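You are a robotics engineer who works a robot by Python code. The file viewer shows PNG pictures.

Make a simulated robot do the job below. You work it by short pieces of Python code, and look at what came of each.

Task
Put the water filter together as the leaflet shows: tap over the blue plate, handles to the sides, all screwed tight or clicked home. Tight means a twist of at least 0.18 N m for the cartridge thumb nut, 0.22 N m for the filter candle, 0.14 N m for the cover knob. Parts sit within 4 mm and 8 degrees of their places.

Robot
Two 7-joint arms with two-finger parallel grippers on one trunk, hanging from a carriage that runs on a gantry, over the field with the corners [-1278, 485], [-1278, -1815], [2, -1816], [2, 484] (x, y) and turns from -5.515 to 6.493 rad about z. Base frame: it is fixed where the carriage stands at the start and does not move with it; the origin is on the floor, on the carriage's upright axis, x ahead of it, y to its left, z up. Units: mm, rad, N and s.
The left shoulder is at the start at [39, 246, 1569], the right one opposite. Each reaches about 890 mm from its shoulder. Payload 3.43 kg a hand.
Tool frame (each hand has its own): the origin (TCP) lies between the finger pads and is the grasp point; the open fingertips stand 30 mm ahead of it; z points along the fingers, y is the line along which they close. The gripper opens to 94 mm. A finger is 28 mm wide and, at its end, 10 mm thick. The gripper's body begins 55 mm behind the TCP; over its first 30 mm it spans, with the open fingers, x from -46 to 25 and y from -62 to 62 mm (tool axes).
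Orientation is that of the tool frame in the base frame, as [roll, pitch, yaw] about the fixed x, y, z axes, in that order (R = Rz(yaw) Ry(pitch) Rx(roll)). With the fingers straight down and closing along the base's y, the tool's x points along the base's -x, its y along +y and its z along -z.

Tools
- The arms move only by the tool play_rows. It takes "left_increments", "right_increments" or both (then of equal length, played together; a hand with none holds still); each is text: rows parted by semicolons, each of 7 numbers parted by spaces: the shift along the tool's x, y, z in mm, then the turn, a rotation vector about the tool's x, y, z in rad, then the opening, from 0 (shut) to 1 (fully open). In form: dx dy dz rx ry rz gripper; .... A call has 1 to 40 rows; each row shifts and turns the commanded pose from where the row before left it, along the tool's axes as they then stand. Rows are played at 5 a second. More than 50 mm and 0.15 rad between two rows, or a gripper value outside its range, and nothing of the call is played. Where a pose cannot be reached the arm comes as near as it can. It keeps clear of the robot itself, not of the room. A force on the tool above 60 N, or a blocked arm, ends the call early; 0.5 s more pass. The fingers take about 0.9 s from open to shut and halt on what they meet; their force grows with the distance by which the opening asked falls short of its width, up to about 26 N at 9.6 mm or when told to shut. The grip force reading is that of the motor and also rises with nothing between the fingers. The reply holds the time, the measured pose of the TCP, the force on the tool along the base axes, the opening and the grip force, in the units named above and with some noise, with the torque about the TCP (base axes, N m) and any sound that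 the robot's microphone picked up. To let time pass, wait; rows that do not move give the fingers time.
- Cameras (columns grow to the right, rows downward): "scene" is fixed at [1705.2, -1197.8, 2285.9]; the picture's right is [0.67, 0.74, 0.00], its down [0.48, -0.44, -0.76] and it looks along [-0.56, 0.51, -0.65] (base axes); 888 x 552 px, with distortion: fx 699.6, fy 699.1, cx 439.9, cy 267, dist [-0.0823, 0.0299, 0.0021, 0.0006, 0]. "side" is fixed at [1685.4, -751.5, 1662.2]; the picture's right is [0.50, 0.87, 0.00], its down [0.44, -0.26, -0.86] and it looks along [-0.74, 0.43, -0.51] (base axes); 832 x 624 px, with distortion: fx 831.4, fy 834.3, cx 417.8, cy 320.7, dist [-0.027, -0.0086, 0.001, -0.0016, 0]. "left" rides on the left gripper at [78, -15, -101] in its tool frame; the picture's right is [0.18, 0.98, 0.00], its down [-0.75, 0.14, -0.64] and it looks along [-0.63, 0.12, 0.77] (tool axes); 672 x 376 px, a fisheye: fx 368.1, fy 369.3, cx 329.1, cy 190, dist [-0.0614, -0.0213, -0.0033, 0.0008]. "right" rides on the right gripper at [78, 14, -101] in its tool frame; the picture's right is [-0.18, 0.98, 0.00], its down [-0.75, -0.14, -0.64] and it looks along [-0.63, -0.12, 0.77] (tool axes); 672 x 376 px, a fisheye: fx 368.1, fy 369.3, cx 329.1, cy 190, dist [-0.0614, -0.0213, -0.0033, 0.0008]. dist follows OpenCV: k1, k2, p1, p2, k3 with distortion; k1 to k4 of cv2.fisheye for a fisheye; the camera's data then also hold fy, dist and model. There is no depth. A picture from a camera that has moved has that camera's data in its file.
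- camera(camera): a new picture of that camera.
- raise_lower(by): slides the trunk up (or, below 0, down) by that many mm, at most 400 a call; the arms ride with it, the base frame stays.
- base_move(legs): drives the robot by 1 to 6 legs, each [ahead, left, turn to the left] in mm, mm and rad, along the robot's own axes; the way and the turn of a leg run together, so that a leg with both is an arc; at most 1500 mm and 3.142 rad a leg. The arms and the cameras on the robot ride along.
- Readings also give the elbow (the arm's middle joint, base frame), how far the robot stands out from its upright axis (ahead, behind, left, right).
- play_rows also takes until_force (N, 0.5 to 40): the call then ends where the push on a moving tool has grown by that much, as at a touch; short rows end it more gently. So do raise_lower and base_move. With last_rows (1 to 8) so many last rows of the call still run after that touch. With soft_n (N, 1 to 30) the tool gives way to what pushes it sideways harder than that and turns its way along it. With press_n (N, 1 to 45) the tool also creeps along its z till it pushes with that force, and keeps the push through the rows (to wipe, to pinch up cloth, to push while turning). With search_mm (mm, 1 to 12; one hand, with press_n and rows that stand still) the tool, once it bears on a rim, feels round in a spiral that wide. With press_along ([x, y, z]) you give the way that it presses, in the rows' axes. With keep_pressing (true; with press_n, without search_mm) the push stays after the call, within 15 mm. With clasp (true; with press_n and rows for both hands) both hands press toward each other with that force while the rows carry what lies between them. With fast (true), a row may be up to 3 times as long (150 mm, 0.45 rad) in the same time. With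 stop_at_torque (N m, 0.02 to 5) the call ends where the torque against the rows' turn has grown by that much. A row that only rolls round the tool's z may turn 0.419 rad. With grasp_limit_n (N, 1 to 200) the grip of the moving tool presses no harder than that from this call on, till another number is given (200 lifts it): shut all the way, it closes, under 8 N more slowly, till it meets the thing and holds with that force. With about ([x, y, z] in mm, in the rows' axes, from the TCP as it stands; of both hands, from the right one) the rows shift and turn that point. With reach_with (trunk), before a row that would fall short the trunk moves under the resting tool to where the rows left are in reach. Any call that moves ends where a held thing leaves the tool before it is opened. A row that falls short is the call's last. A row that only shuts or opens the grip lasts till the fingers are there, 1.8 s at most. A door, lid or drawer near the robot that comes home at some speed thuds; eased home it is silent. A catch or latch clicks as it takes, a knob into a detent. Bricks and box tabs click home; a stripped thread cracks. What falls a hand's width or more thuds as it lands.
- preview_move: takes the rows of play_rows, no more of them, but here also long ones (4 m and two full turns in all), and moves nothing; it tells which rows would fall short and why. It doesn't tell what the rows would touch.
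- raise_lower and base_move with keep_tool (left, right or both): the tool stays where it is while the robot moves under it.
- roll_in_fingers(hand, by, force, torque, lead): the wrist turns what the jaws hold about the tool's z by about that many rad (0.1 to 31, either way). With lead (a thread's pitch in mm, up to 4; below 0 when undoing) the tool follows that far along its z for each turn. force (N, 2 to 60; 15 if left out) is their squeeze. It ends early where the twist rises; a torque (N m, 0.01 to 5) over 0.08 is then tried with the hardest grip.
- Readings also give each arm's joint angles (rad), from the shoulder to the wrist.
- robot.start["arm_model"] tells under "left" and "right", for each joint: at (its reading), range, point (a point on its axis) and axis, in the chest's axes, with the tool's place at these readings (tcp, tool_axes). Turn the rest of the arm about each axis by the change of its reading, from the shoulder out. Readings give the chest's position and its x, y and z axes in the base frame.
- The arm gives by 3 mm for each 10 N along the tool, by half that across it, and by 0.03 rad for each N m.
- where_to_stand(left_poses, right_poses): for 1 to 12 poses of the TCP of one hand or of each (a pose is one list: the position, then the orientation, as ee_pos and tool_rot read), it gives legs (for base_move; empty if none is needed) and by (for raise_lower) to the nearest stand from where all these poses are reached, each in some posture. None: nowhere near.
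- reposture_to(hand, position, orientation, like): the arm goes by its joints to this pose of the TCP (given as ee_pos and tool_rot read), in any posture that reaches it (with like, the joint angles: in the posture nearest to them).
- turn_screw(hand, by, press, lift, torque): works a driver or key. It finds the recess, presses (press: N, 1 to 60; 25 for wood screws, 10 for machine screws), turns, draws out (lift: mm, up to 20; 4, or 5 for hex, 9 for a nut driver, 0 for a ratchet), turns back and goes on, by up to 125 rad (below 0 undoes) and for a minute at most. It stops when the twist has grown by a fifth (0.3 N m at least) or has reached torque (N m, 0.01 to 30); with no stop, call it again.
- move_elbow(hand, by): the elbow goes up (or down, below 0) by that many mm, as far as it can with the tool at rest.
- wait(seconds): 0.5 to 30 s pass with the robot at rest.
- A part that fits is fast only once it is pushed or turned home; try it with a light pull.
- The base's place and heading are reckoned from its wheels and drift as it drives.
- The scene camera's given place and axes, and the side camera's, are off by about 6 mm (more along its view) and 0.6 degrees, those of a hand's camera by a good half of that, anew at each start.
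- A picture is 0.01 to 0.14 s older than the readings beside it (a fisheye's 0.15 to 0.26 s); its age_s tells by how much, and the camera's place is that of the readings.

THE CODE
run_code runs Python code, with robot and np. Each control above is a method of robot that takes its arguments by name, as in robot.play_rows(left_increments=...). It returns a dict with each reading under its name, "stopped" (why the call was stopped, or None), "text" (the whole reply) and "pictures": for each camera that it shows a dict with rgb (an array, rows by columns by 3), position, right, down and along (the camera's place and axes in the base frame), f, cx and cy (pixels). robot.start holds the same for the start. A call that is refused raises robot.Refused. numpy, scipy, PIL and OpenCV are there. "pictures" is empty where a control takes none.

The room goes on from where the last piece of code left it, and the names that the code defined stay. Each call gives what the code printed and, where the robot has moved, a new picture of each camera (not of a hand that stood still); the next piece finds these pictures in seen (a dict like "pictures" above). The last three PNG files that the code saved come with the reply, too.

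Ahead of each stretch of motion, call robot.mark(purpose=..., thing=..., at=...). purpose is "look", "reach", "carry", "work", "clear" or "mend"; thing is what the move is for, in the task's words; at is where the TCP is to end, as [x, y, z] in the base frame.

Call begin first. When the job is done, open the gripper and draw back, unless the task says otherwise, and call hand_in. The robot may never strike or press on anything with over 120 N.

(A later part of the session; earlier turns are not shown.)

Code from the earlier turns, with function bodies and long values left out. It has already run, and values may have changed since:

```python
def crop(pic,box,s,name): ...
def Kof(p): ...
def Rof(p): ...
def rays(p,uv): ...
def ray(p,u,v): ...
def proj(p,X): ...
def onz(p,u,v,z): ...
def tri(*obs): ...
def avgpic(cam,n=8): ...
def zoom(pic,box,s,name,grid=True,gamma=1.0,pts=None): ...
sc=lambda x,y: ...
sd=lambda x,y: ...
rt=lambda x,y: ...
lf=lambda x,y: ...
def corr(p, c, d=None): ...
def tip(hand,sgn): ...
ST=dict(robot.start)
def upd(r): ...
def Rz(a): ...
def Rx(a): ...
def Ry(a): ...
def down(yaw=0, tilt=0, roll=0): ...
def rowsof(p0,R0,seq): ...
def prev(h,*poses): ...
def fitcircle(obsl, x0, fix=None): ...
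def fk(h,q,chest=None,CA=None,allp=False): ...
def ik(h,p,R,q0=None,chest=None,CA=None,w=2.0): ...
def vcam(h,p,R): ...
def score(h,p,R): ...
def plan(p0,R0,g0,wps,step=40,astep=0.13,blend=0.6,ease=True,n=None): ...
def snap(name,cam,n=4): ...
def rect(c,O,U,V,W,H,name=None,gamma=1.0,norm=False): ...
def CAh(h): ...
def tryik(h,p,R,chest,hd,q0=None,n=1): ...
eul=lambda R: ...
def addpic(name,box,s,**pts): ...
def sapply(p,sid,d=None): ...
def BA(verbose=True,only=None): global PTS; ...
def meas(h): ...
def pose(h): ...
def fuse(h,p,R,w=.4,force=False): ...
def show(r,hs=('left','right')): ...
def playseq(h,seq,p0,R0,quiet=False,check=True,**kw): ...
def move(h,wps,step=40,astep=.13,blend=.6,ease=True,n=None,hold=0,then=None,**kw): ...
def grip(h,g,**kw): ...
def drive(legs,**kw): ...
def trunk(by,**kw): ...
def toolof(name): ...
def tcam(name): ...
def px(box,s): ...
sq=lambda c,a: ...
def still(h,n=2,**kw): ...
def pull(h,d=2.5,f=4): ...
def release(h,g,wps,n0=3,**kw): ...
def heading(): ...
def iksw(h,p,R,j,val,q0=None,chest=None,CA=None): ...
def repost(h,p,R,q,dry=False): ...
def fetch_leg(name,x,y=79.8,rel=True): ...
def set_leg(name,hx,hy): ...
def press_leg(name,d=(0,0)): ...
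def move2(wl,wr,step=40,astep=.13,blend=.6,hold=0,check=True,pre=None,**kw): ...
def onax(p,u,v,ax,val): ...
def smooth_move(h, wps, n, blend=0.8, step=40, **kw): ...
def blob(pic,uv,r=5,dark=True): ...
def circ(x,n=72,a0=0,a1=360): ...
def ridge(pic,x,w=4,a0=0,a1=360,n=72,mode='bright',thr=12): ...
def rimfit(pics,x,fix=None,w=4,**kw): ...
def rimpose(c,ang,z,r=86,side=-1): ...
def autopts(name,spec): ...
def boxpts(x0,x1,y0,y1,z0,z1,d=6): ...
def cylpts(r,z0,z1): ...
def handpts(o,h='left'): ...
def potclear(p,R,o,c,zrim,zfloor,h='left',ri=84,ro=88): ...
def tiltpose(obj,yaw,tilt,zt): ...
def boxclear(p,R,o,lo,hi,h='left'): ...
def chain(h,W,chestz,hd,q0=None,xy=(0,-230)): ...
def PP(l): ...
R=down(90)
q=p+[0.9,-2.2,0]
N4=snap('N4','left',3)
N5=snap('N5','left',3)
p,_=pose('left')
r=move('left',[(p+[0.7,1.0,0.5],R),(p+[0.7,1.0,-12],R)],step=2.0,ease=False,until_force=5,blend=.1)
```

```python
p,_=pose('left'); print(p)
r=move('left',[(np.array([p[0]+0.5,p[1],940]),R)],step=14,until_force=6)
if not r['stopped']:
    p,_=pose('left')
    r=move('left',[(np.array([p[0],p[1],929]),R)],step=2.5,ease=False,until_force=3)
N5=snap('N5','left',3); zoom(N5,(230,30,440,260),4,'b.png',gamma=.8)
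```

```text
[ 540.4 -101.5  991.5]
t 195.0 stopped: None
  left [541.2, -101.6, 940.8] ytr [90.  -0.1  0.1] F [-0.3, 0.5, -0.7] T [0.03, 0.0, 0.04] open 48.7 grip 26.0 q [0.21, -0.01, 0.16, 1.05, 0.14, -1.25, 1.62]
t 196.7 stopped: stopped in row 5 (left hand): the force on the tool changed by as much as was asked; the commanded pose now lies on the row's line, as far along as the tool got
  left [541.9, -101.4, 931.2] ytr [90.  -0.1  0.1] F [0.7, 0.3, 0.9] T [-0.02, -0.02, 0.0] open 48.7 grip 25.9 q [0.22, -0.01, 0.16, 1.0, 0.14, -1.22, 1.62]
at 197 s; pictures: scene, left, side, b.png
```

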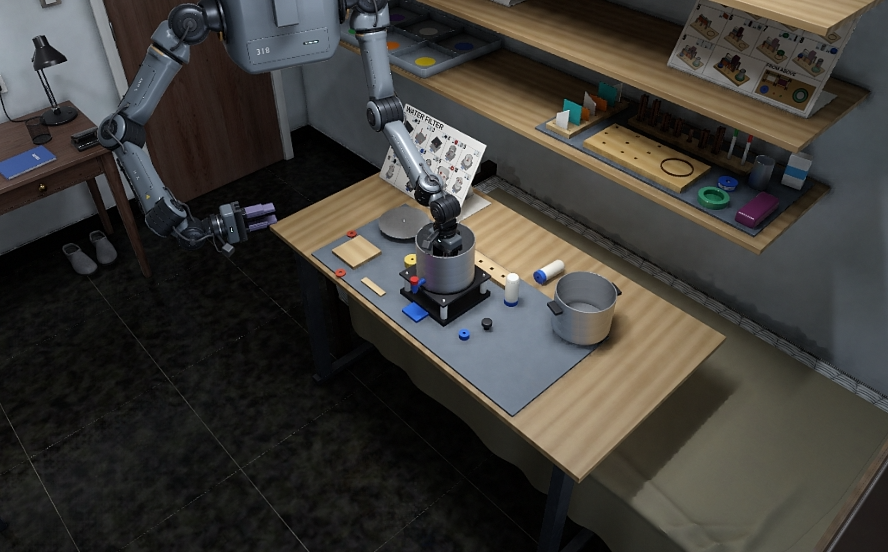

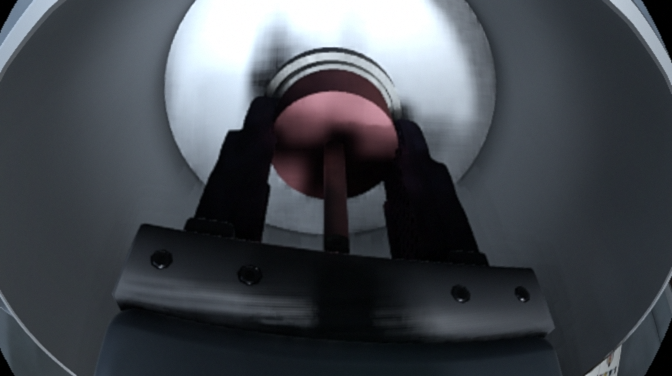

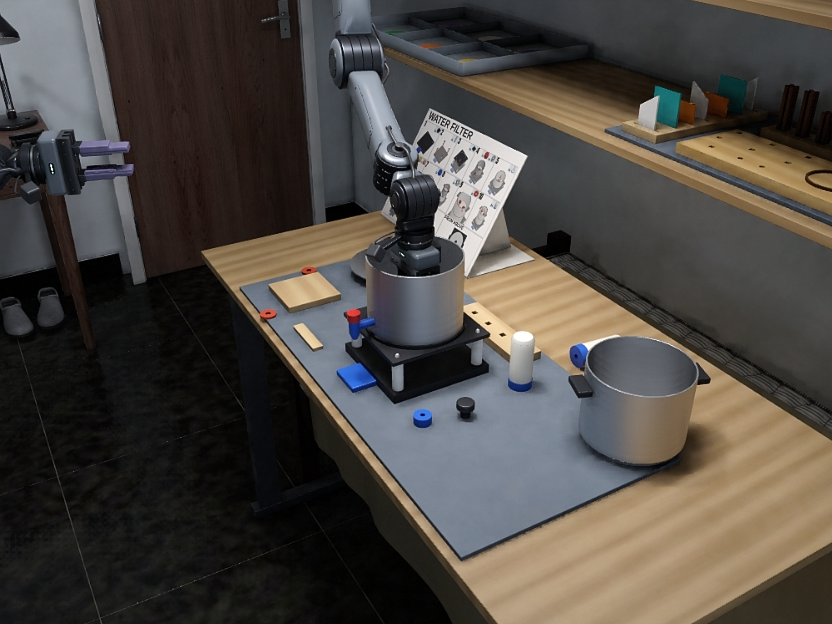

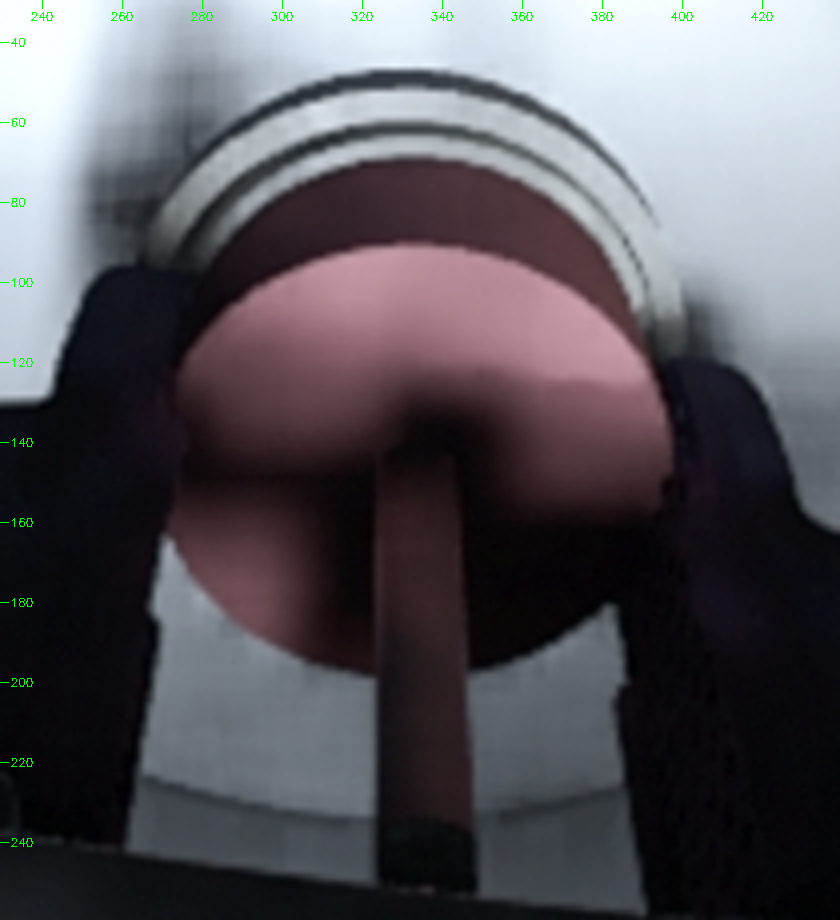

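```python
p,_=pose('left'); print(p)
robot.mark(purpose='clear',thing='pink disc',at=[541.5,-101.4,1075])
p0,R0=pose('left')
seq=[(p0,R,0.7)]+plan(p0,R,0.7,[(np.array([541.5,-101.4,1080]),R),(np.array([372,-82,1070]),R),(np.array([362.8,-79.6,868]),R)],40,.13,.6)
k=5
r=playseq('left',seq,p0,R0) if False else None
robot.mark(purpose='reach',thing='yellow disc',at=[362.5,-79.6,830])
r=playseq('left',seq,p0,R0)
N6=snap('N6','left',4)
zoom(N6,(230,20,440,200),5,'a.png',gamma=.9,pts=proj(N6,circ([362.2,-79.6,812.7,26],60)))
```

```text
[ 541.9 -101.4  931.2]
t 200.4 stopped: None
  left [363.2, -79.5, 866.3] ytr [89.9 -0.1 -0.3] F [-0.5, 0.2, 0.9] T [-0.02, 0.02, 0.01] open 65.9 grip 0.1 q [-0.22, -0.1, 0.15, 1.28, 0.13, -1.04, 1.62]
at 200 s; pictures: scene, left, side, a.png
```

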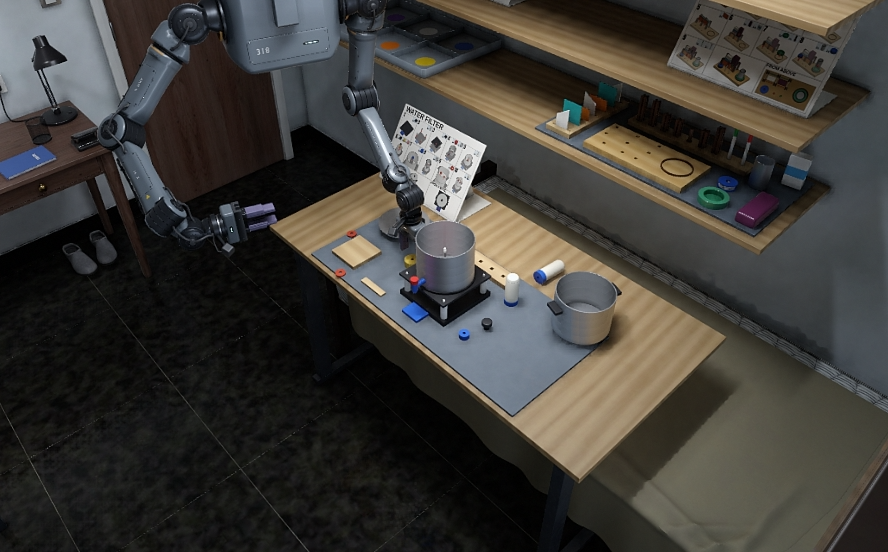

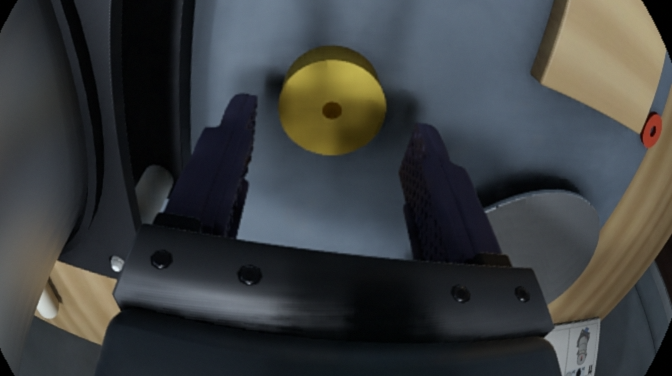

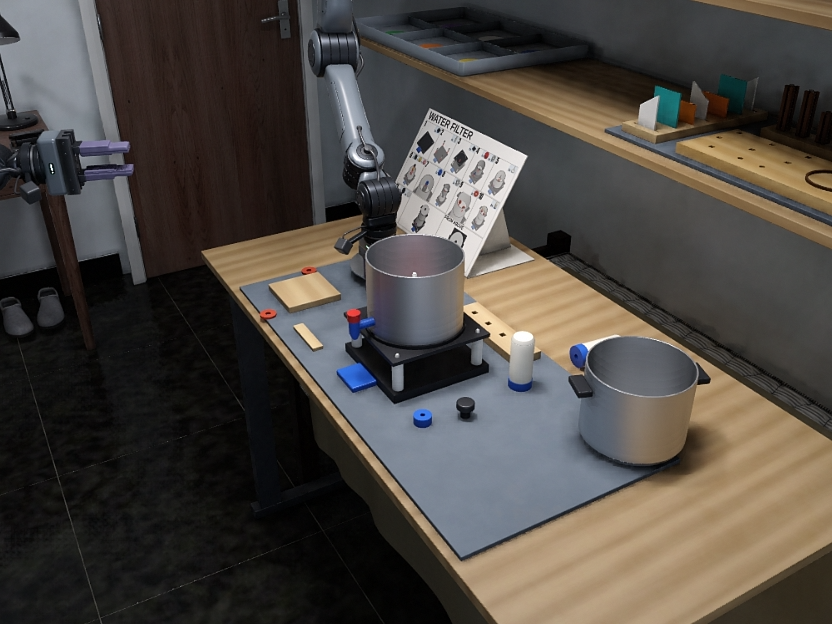

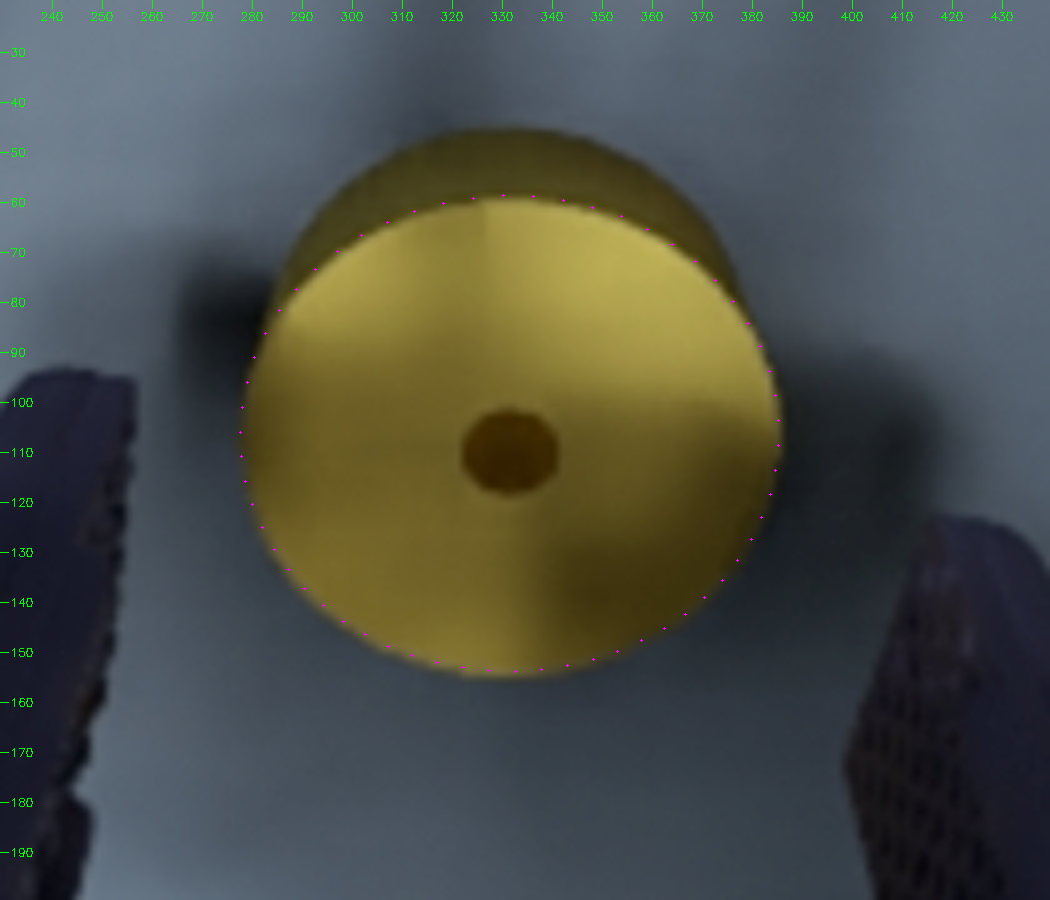

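```python
r=move('left',[(np.array([362.4,-79.5,830]),R)],step=20,then=0.0)
if not 46<r['left_opening']<52: raise RuntimeError('bad grip')
N7=snap('N7','left',3)
robot.mark(purpose='carry',thing='yellow disc',at=[541,-101.4,957])
r=move('left',[(np.array([366,-80,1090]),R),(np.array([542,-102.4,1090]),R),(np.array([542,-102.4,1027]),R)],blend=.5)
N8=snap('N8','left',6)
print(toolof('N8')[0])
T=tcam('N8'); zt=toolof('N8')[0][2]
x=rimfit([T],[0,0,zt-1016,86],fix={3:86},w=6,mode='bright')
zoom(N8,(230,0,440,210),5,'b.png',gamma=.8,pts=np.r_[proj(T,circ([0,0,17.3,26.2],40)),proj(T,circ([0,0,17.3,4.6],12)),proj(T,circ([0,0,zt-913.7,26.2],40)),proj(T,circ([0,0,zt-888,27.8],40))])
```

```text
t 202.7 stopped: None
  left [362.7, -80.0, 828.6] ytr [89.9 -0.1 -0.3] F [-0.3, 0.7, 0.0] T [0.01, 0.01, -0.02] open 49.0 grip 26.1 q [-0.13, -0.1, 0.18, 1.08, 0.12, -0.92, 1.62]
t 206.2 stopped: None
  left [542.0, -102.9, 1029.1] ytr [89.9  0.2 -0.1] F [0.4, 0.3, -0.4] T [0.03, 0.04, 0.03] open 49.0 grip 25.9 q [0.14, 0.0, 0.09, 1.39, 0.24, -1.52, 1.58]
[ 543.6 -101.6 1028.5]
rim [-1.2  0.3 12.4 86. ] n [25] med 0.13
at 206 s; pictures: scene, left, side, b.png
```

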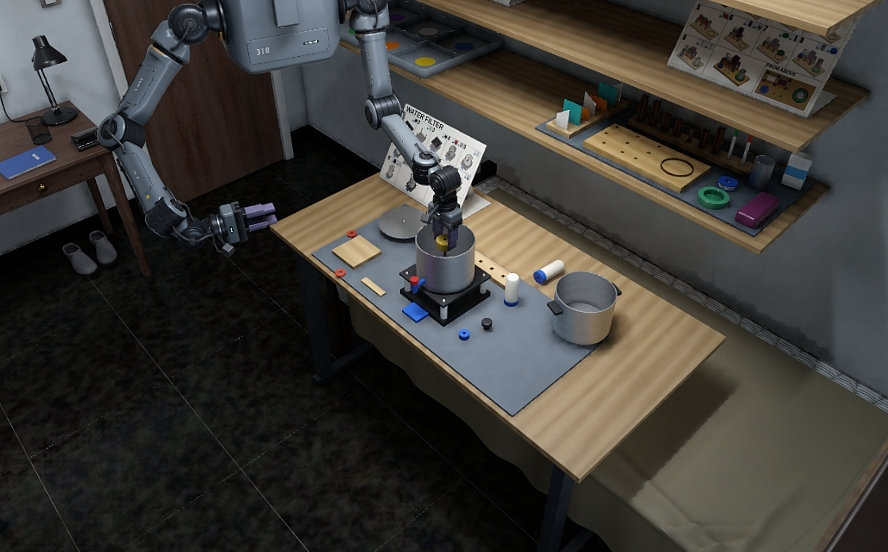

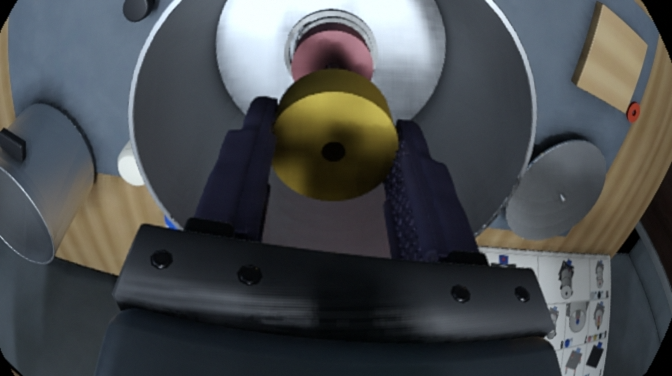

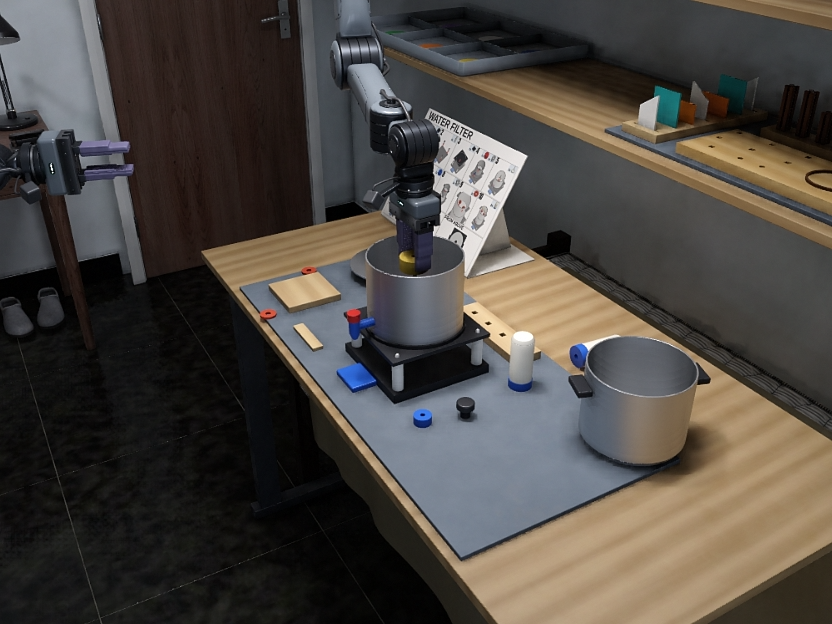

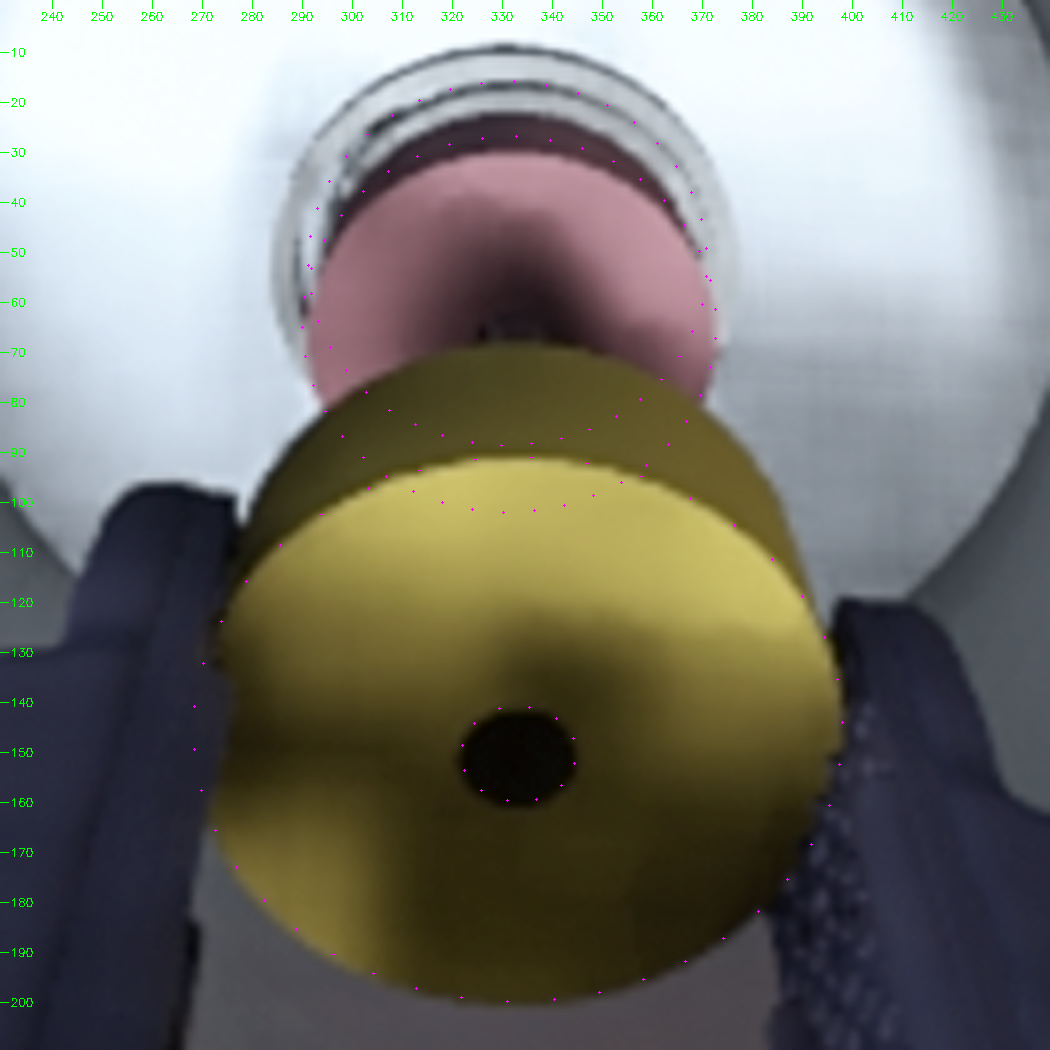

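```python
p,_=pose('left'); print(p)
q=p+[-0.8,1.7,0]
r=move('left',[(np.array([q[0],q[1],1023]),R),(np.array([q[0],q[1],966]),R)],step=5,ease=False,until_force=4,blend=.2)
if not r['stopped']:
    p,_=pose('left')
    r=move('left',[(np.array([p[0],p[1],953]),R)],step=2.5,ease=False,until_force=3)
```

```text
[ 542.  -102.6 1027.8]
t 209.1 stopped: None
  left [540.3, -101.7, 966.4] ytr [89.9  0.2  0. ] F [-0.5, 0.1, -0.3] T [-0.02, 0.03, 0.04] open 49.0 grip 25.3 q [0.18, -0.02, 0.14, 1.16, 0.22, -1.33, 1.56]
t 211.0 stopped: stopped in row 6 (left hand): the force on the tool changed by as much as was asked; the commanded pose now lies on the row's line, as far along as the tool got
  left [540.7, -101.4, 955.4] ytr [89.9  0.2 -0.1] F [-0.8, 0.1, 0.4] T [-0.04, -0.02, -0.01] open 49.0 grip 25.8 q [0.19, -0.03, 0.15, 1.11, 0.21, -1.29, 1.56]
at 211 s; pictures: scene, left, side
```

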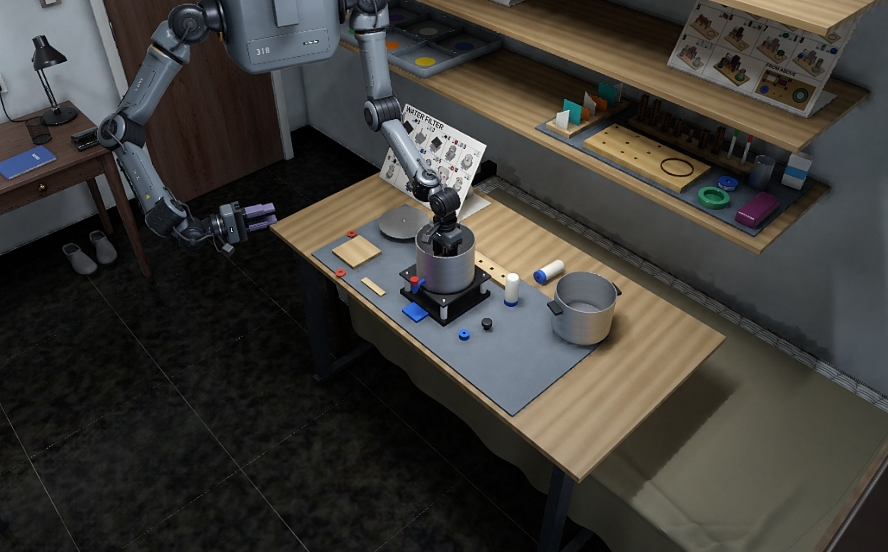

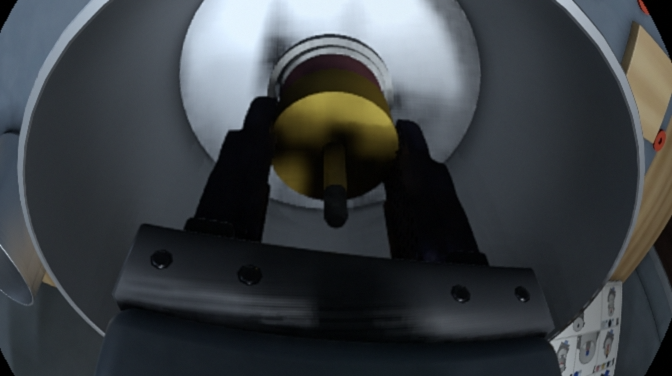

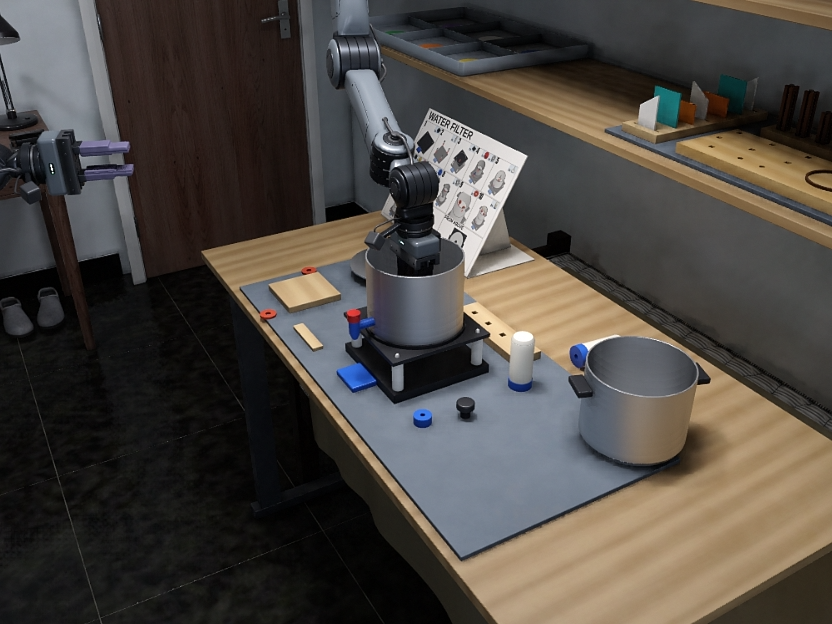

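```python
p0,R0=pose('left')
robot.mark(purpose='reach',thing='black disc',at=[339.6,89.2,830])
seq=[(p0,R,0.7)]+plan(p0,R,0.7,[(np.array([541,-101.4,1080]),R),(np.array([365,66,1065]),R),(np.array([339.8,89.2,900]),R),(np.array([339.8,89.2,868]),R)],40,.13,.6)
r=playseq('left',seq,p0,R0)
N9=snap('N9','left',4)
zoom(N9,(230,20,440,200),5,'a.png',gamma=.6,pts=proj(N9,circ([339.4,89.2,812.7,26],60)))
```

```text
NOT PLAYED: left hand would fall short: row 13, 14, 15, 16, 17 (row 13: the arm would meet the robot's body; short by 38.0 mm and 0.0 rad; another posture of the arm reaches the last pose; with reach_with the robot looks for a place from which the rows are in reach)
Traceback (most recent call last):
  File "code112", line 4, in <module>
    r=playseq('left',seq,p0,R0)
  File "code23", line 27, in playseq
    print('NOT PLAYED:',pr['text']); raise RuntimeError('unreachable')
                                     ^^^^^^^^^^^^^^^^^^^^^^^^^^^^^^^^^
RuntimeError: unreachable
at 211 s; pictures: scene, side
```

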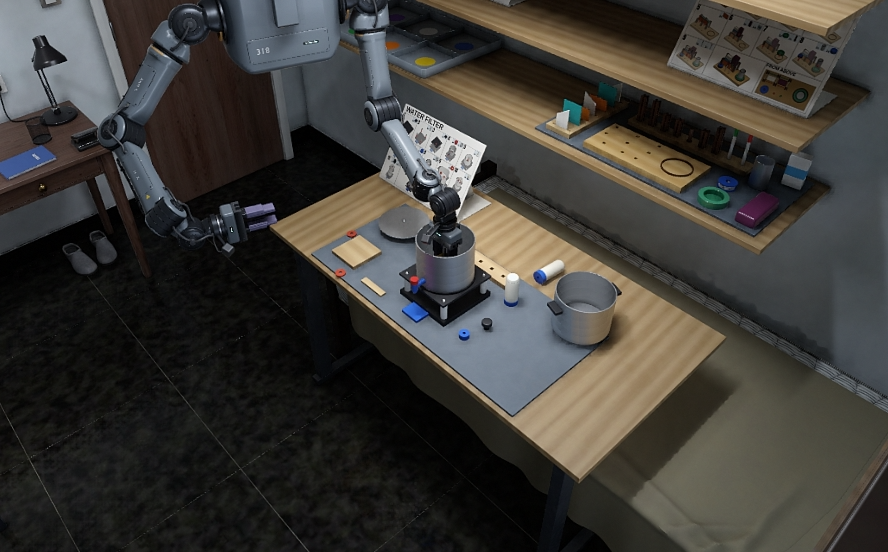

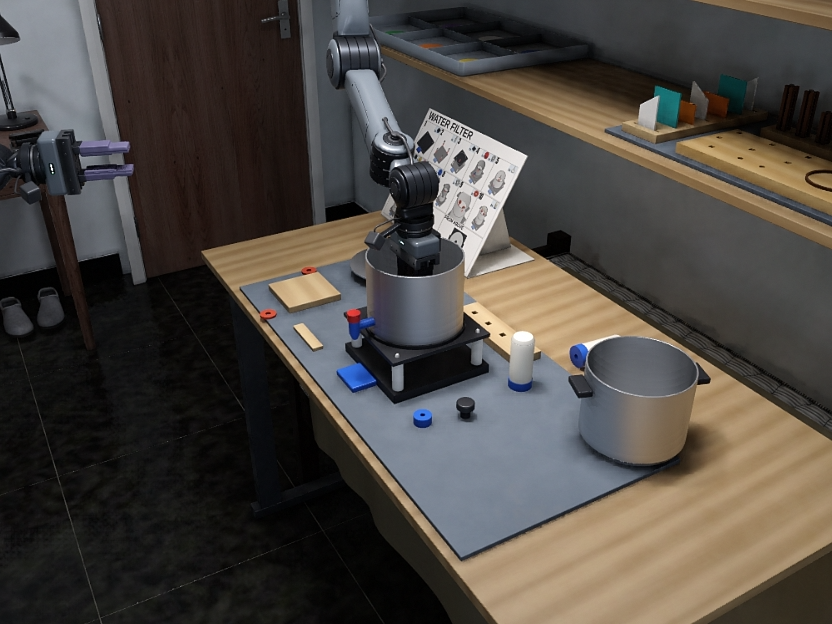

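```python
def tryseq(h,seq):
    p0,R0=pose(h)
    return robot.preview_move(**{h+'_increments':rowsof(p0,R0,seq)})['text']
print(ST['left_elbow'])
p0,R0=pose('left')
for yw in (90,75,60,45,105,120):
  for via in ([365,66,1065],[400,10,1065]):
    Rk=down(yw)
    seq=[(p0,R,0.7)]+plan(p0,R,0.7,[(np.array([541,-101.4,1080]),R),(np.array(via),Rk),(np.array([339.8,89.2,900]),Rk),(np.array([339.8,89.2,830]),Rk)],40,.13,.6)
    print(yw,via,tryseq('left',seq)[:150])
```

```text
[208.4, -46.9, 1271.4]
90 [365, 66, 1065] left hand would fall short: row 13, 14, 15, 16, 17, 18 (row 13: the arm would meet the robot's body; short by 38.0 mm and 0.0 rad; another posture of 
90 [400, 10, 1065] every row is in reach
75 [365, 66, 1065] left hand would fall short: row 13, 14, 15, 16, 17, 18 (row 13: the arm would meet the robot's body; short by 38.0 mm and 0.0 rad; another posture of 
75 [400, 10, 1065] every row is in reach
60 [365, 66, 1065] left hand would fall short: row 13, 14, 15, 16, 17, 18 (row 13: the arm would meet the robot's body; short by 38.0 mm and 0.0 rad; another posture of 
60 [400, 10, 1065] every row is in reach
45 [365, 66, 1065] left hand would fall short: row 13, 14, 15, 16, 17, 18 (row 13: the arm would meet the robot's body; short by 38.0 mm and 0.0 rad; another posture of 
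45 [400, 10, 1065] every row is in reach
105 [365, 66, 1065] left hand would fall short: row 13, 14, 15, 16, 17, 18 (row 13: the arm would meet the robot's body; short by 38.0 mm and 0.0 rad; another posture of 
105 [400, 10, 1065] every row is in reach
120 [365, 66, 1065] left hand would fall short: row 12, 13, 14, 15, 16, 17, 18 (row 12: the arm would meet the robot's body; short by 11.0 mm and 0.0 rad; another posture
120 [400, 10, 1065] every row is in reach
at 211 s; pictures: scene, side
```

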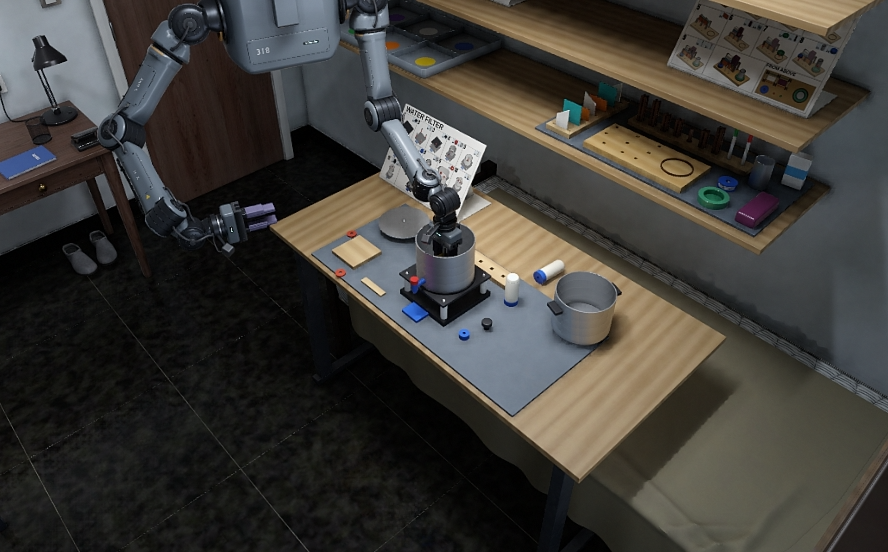

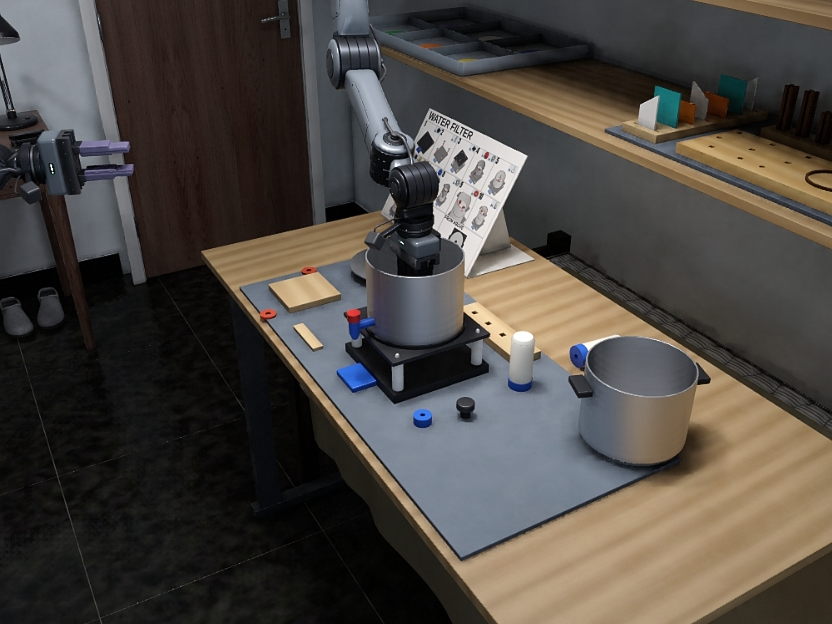

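```python
p0,R0=pose('left')
seq=[(p0,R,0.7)]+plan(p0,R,0.7,[(np.array([541,-101.4,1080]),R),(np.array([400,10,1065]),R),(np.array([339.8,89.2,900]),R),(np.array([339.8,89.2,868]),R)],40,.13,.6)
r=playseq('left',seq,p0,R0)
N9=snap('N9','left',4)
zoom(N9,(230,20,440,200),5,'a.png',gamma=.6,pts=proj(N9,circ([339.4,89.2,812.7,26],60)))
```

```text
t 214.5 stopped: None
  left [337.9, 89.3, 867.1] ytr [90.  -0.2  0.3] F [0.4, 0.1, -0.1] T [-0.03, -0.02, -0.02] open 65.8 grip 0.1 q [-0.2, -0.17, 0.74, 1.32, -0.03, -1.06, 1.18]
at 215 s; pictures: scene, left, side, a.png
```

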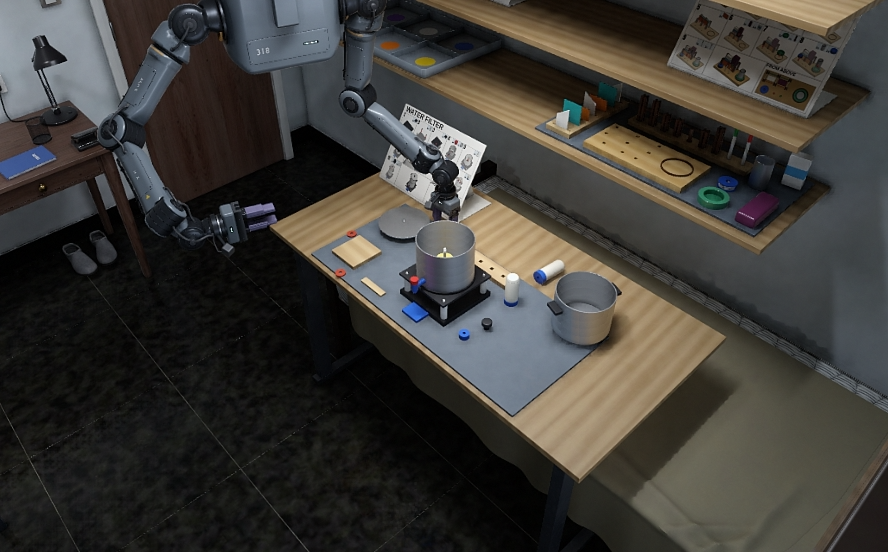

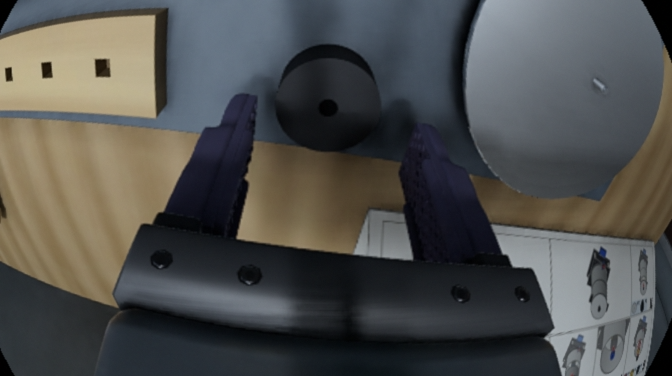

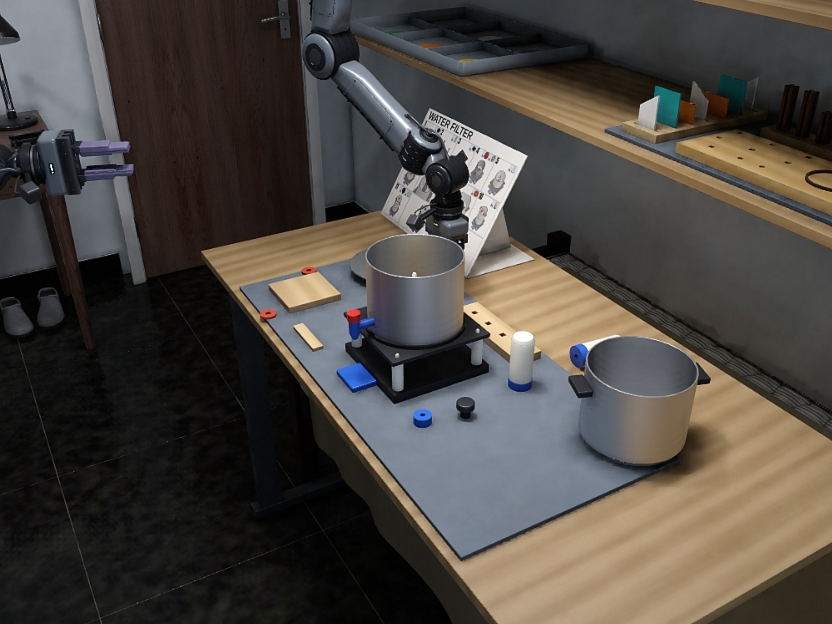

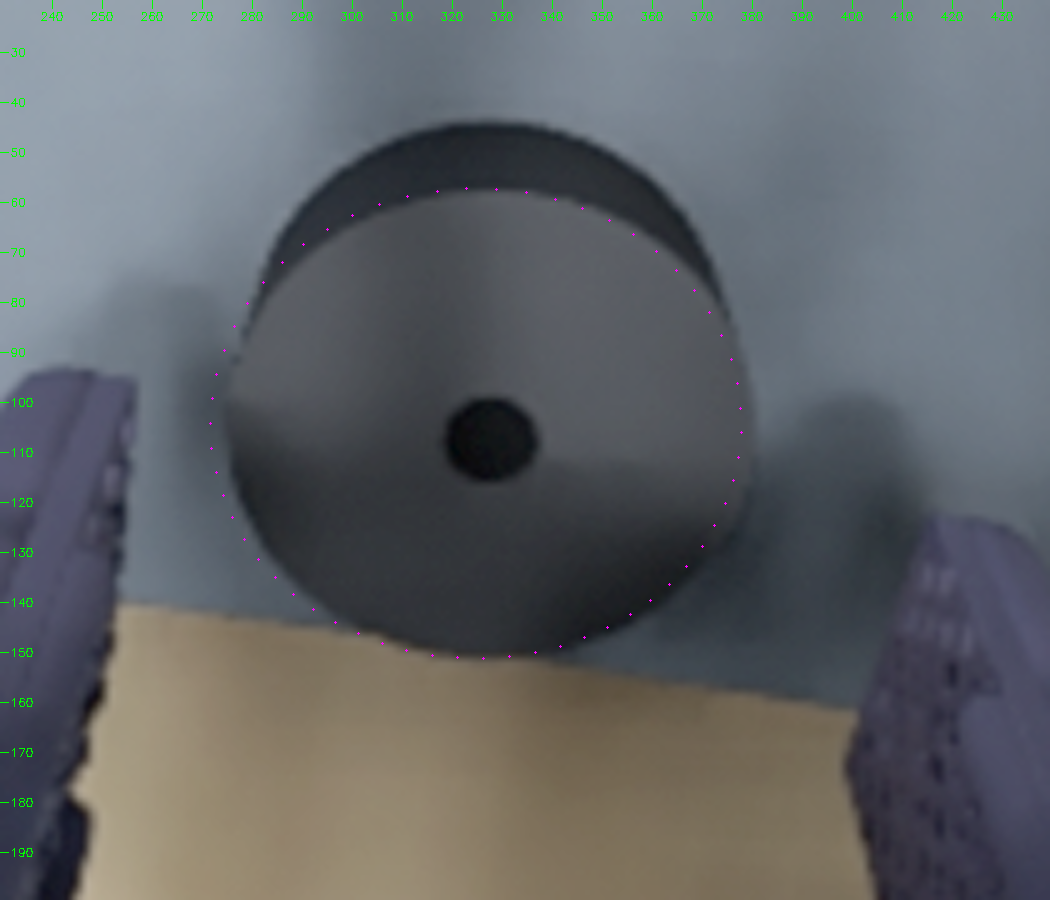

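```python
P=px((230,20,440,200),5); T=tcam('N9'); p,_=pose('left')
d=onz(T,*P(491,439),867.3-812.7); print(d)
tg=p+R@np.array([d[0],d[1],0]); tg[2]=830; print(tg)
r=move('left',[(tg,R)],step=20,then=0.0)
if not 46<r['left_opening']<52: raise RuntimeError('bad grip')
robot.mark(purpose='carry',thing='black disc',at=[541,-101.4,981])
r=move('left',[(np.array([340,89,890]),R),(np.array([400,12,1085]),R),(np.array([541.5,-102,1090]),R),(np.array([541.5,-102,1027]),R)],blend=.5)
N10=snap('N10','left',6)
print(toolof('N10')[0])
T=tcam('N10'); zt=toolof('N10')[0][2]
x=rimfit([T],[0,0,zt-1016,86],fix={3:86},w=6,mode='bright')
zoom(N10,(230,0,440,210),5,'b.png',gamma=.6,pts=np.r_[proj(T,circ([0,0,17,26.2],40)),proj(T,circ([0,0,17,4.6],12)),proj(T,circ([0,0,zt-938.7,26.2],40))])
```

```text
[-0.  -2.2 54.6]
[341.3  89.3 830. ]
t 216.8 stopped: None
  left [341.3, 89.8, 830.5] ytr [90.   0.2 -0. ] F [-0.2, -0.4, -0.3] T [0.0, -0.03, -0.01] open 49.9 grip 26.2 q [-0.14, -0.11, 0.74, 1.11, -0.01, -0.94, 1.18]
t 220.3 stopped: None
  left [542.1, -102.9, 1026.0] ytr [90. -0.  0.] F [0.1, 0.3, -1.2] T [-0.03, 0.0, -0.02] open 49.9 grip 26.2 q [0.13, 0.0, 0.1, 1.39, 0.18, -1.52, 1.62]
[ 541.3 -102.2 1026. ]
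rim [-0.1  0.2 10.9 86. ] n [25] med 0.24
at 220 s; pictures: scene, left, side, b.png
```

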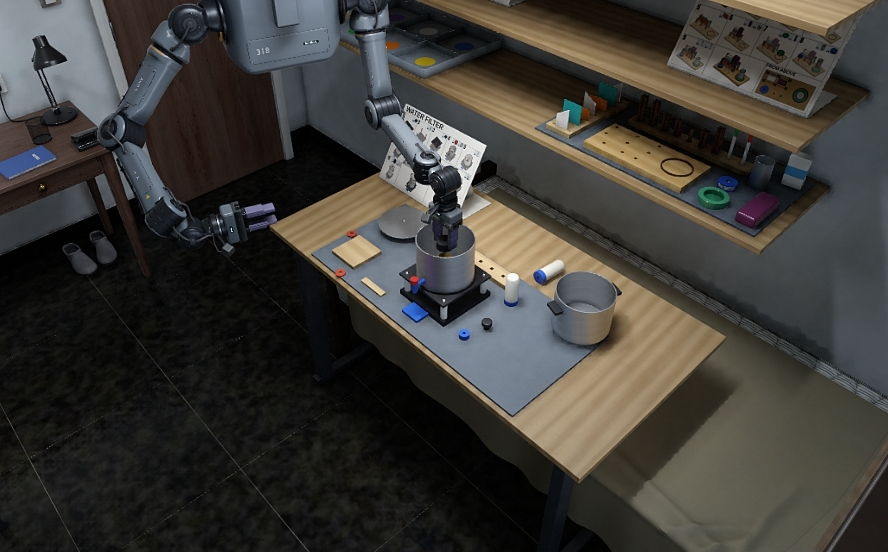

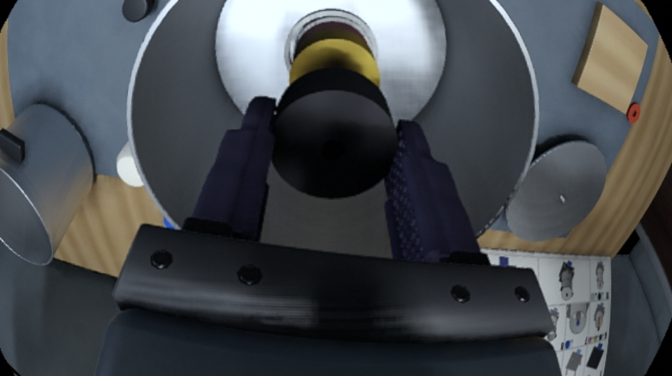

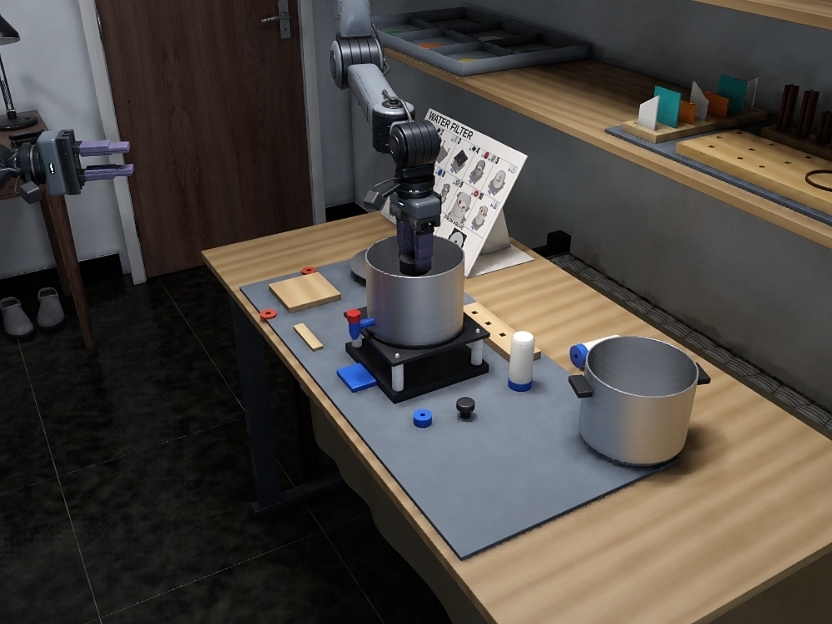

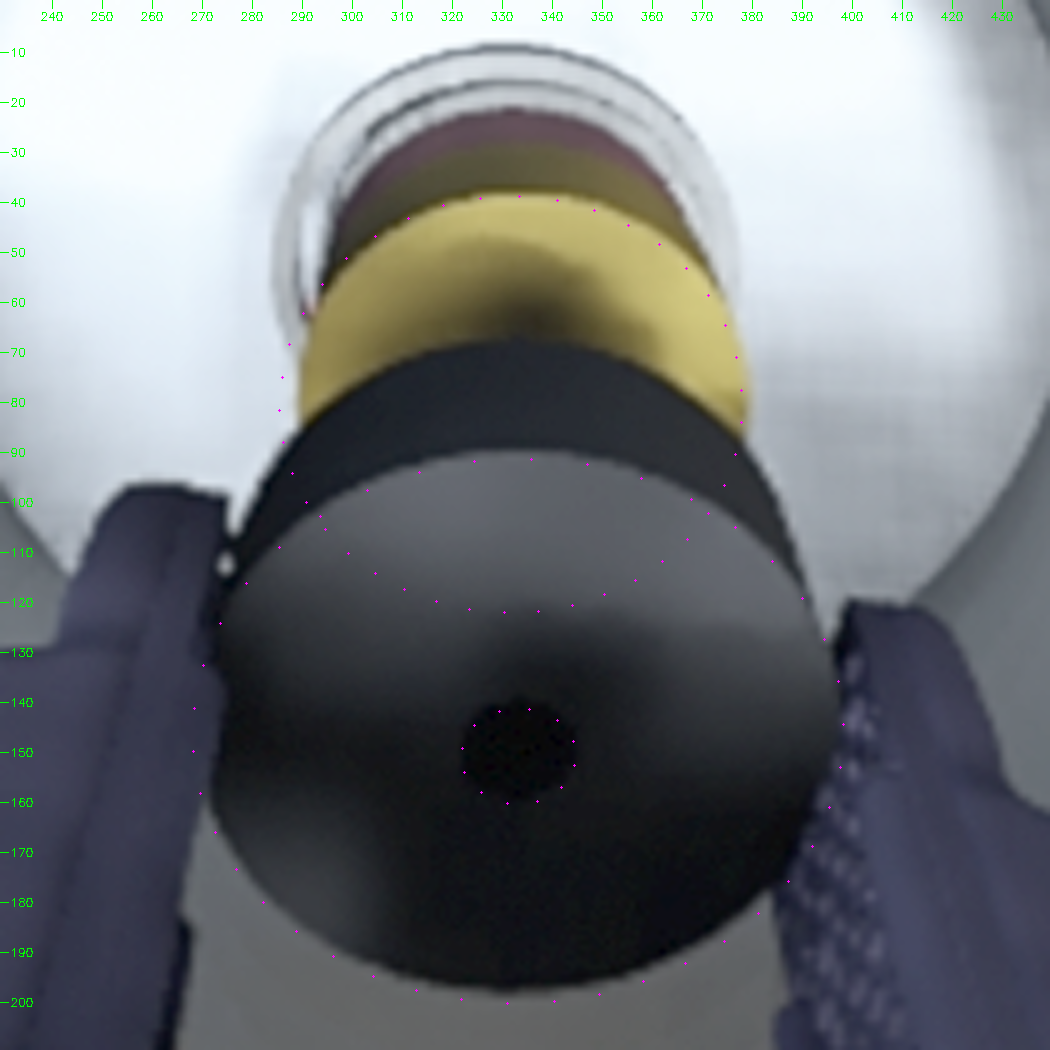

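```python
p,_=pose('left'); print(p)
q=p+[-1.2,0.5,0]
r=move('left',[(np.array([q[0],q[1],1023]),R),(np.array([q[0],q[1],990]),R)],step=5,ease=False,until_force=4,blend=.2)
if not r['stopped']:
    p,_=pose('left')
    r=move('left',[(np.array([p[0],p[1],978]),R)],step=2.5,ease=False,until_force=3)
N11=snap('N11','left',4); zoom(N11,(230,20,440,230),5,'b.png',gamma=.6)
```

```text
[ 541.7 -102.4 1026.6]
t 222.4 stopped: None
  left [539.2, -102.3, 990.3] ytr [90. -0.  0.] F [0.8, 0.8, -0.9] T [-0.01, 0.02, -0.06] open 49.9 grip 26.3 q [0.15, -0.01, 0.13, 1.27, 0.18, -1.41, 1.61]
t 224.2 stopped: stopped in row 5 (left hand): the force on the tool changed by as much as was asked; the commanded pose now lies on the row's line, as far along as the tool got
  left [541.6, -102.0, 980.2] ytr [90. -0.  0.] F [-0.4, 0.2, -0.2] T [0.05, -0.02, -0.02] open 49.9 grip 26.3 q [0.16, -0.01, 0.13, 1.23, 0.18, -1.38, 1.61]
at 224 s; pictures: scene, left, side, b.png
```

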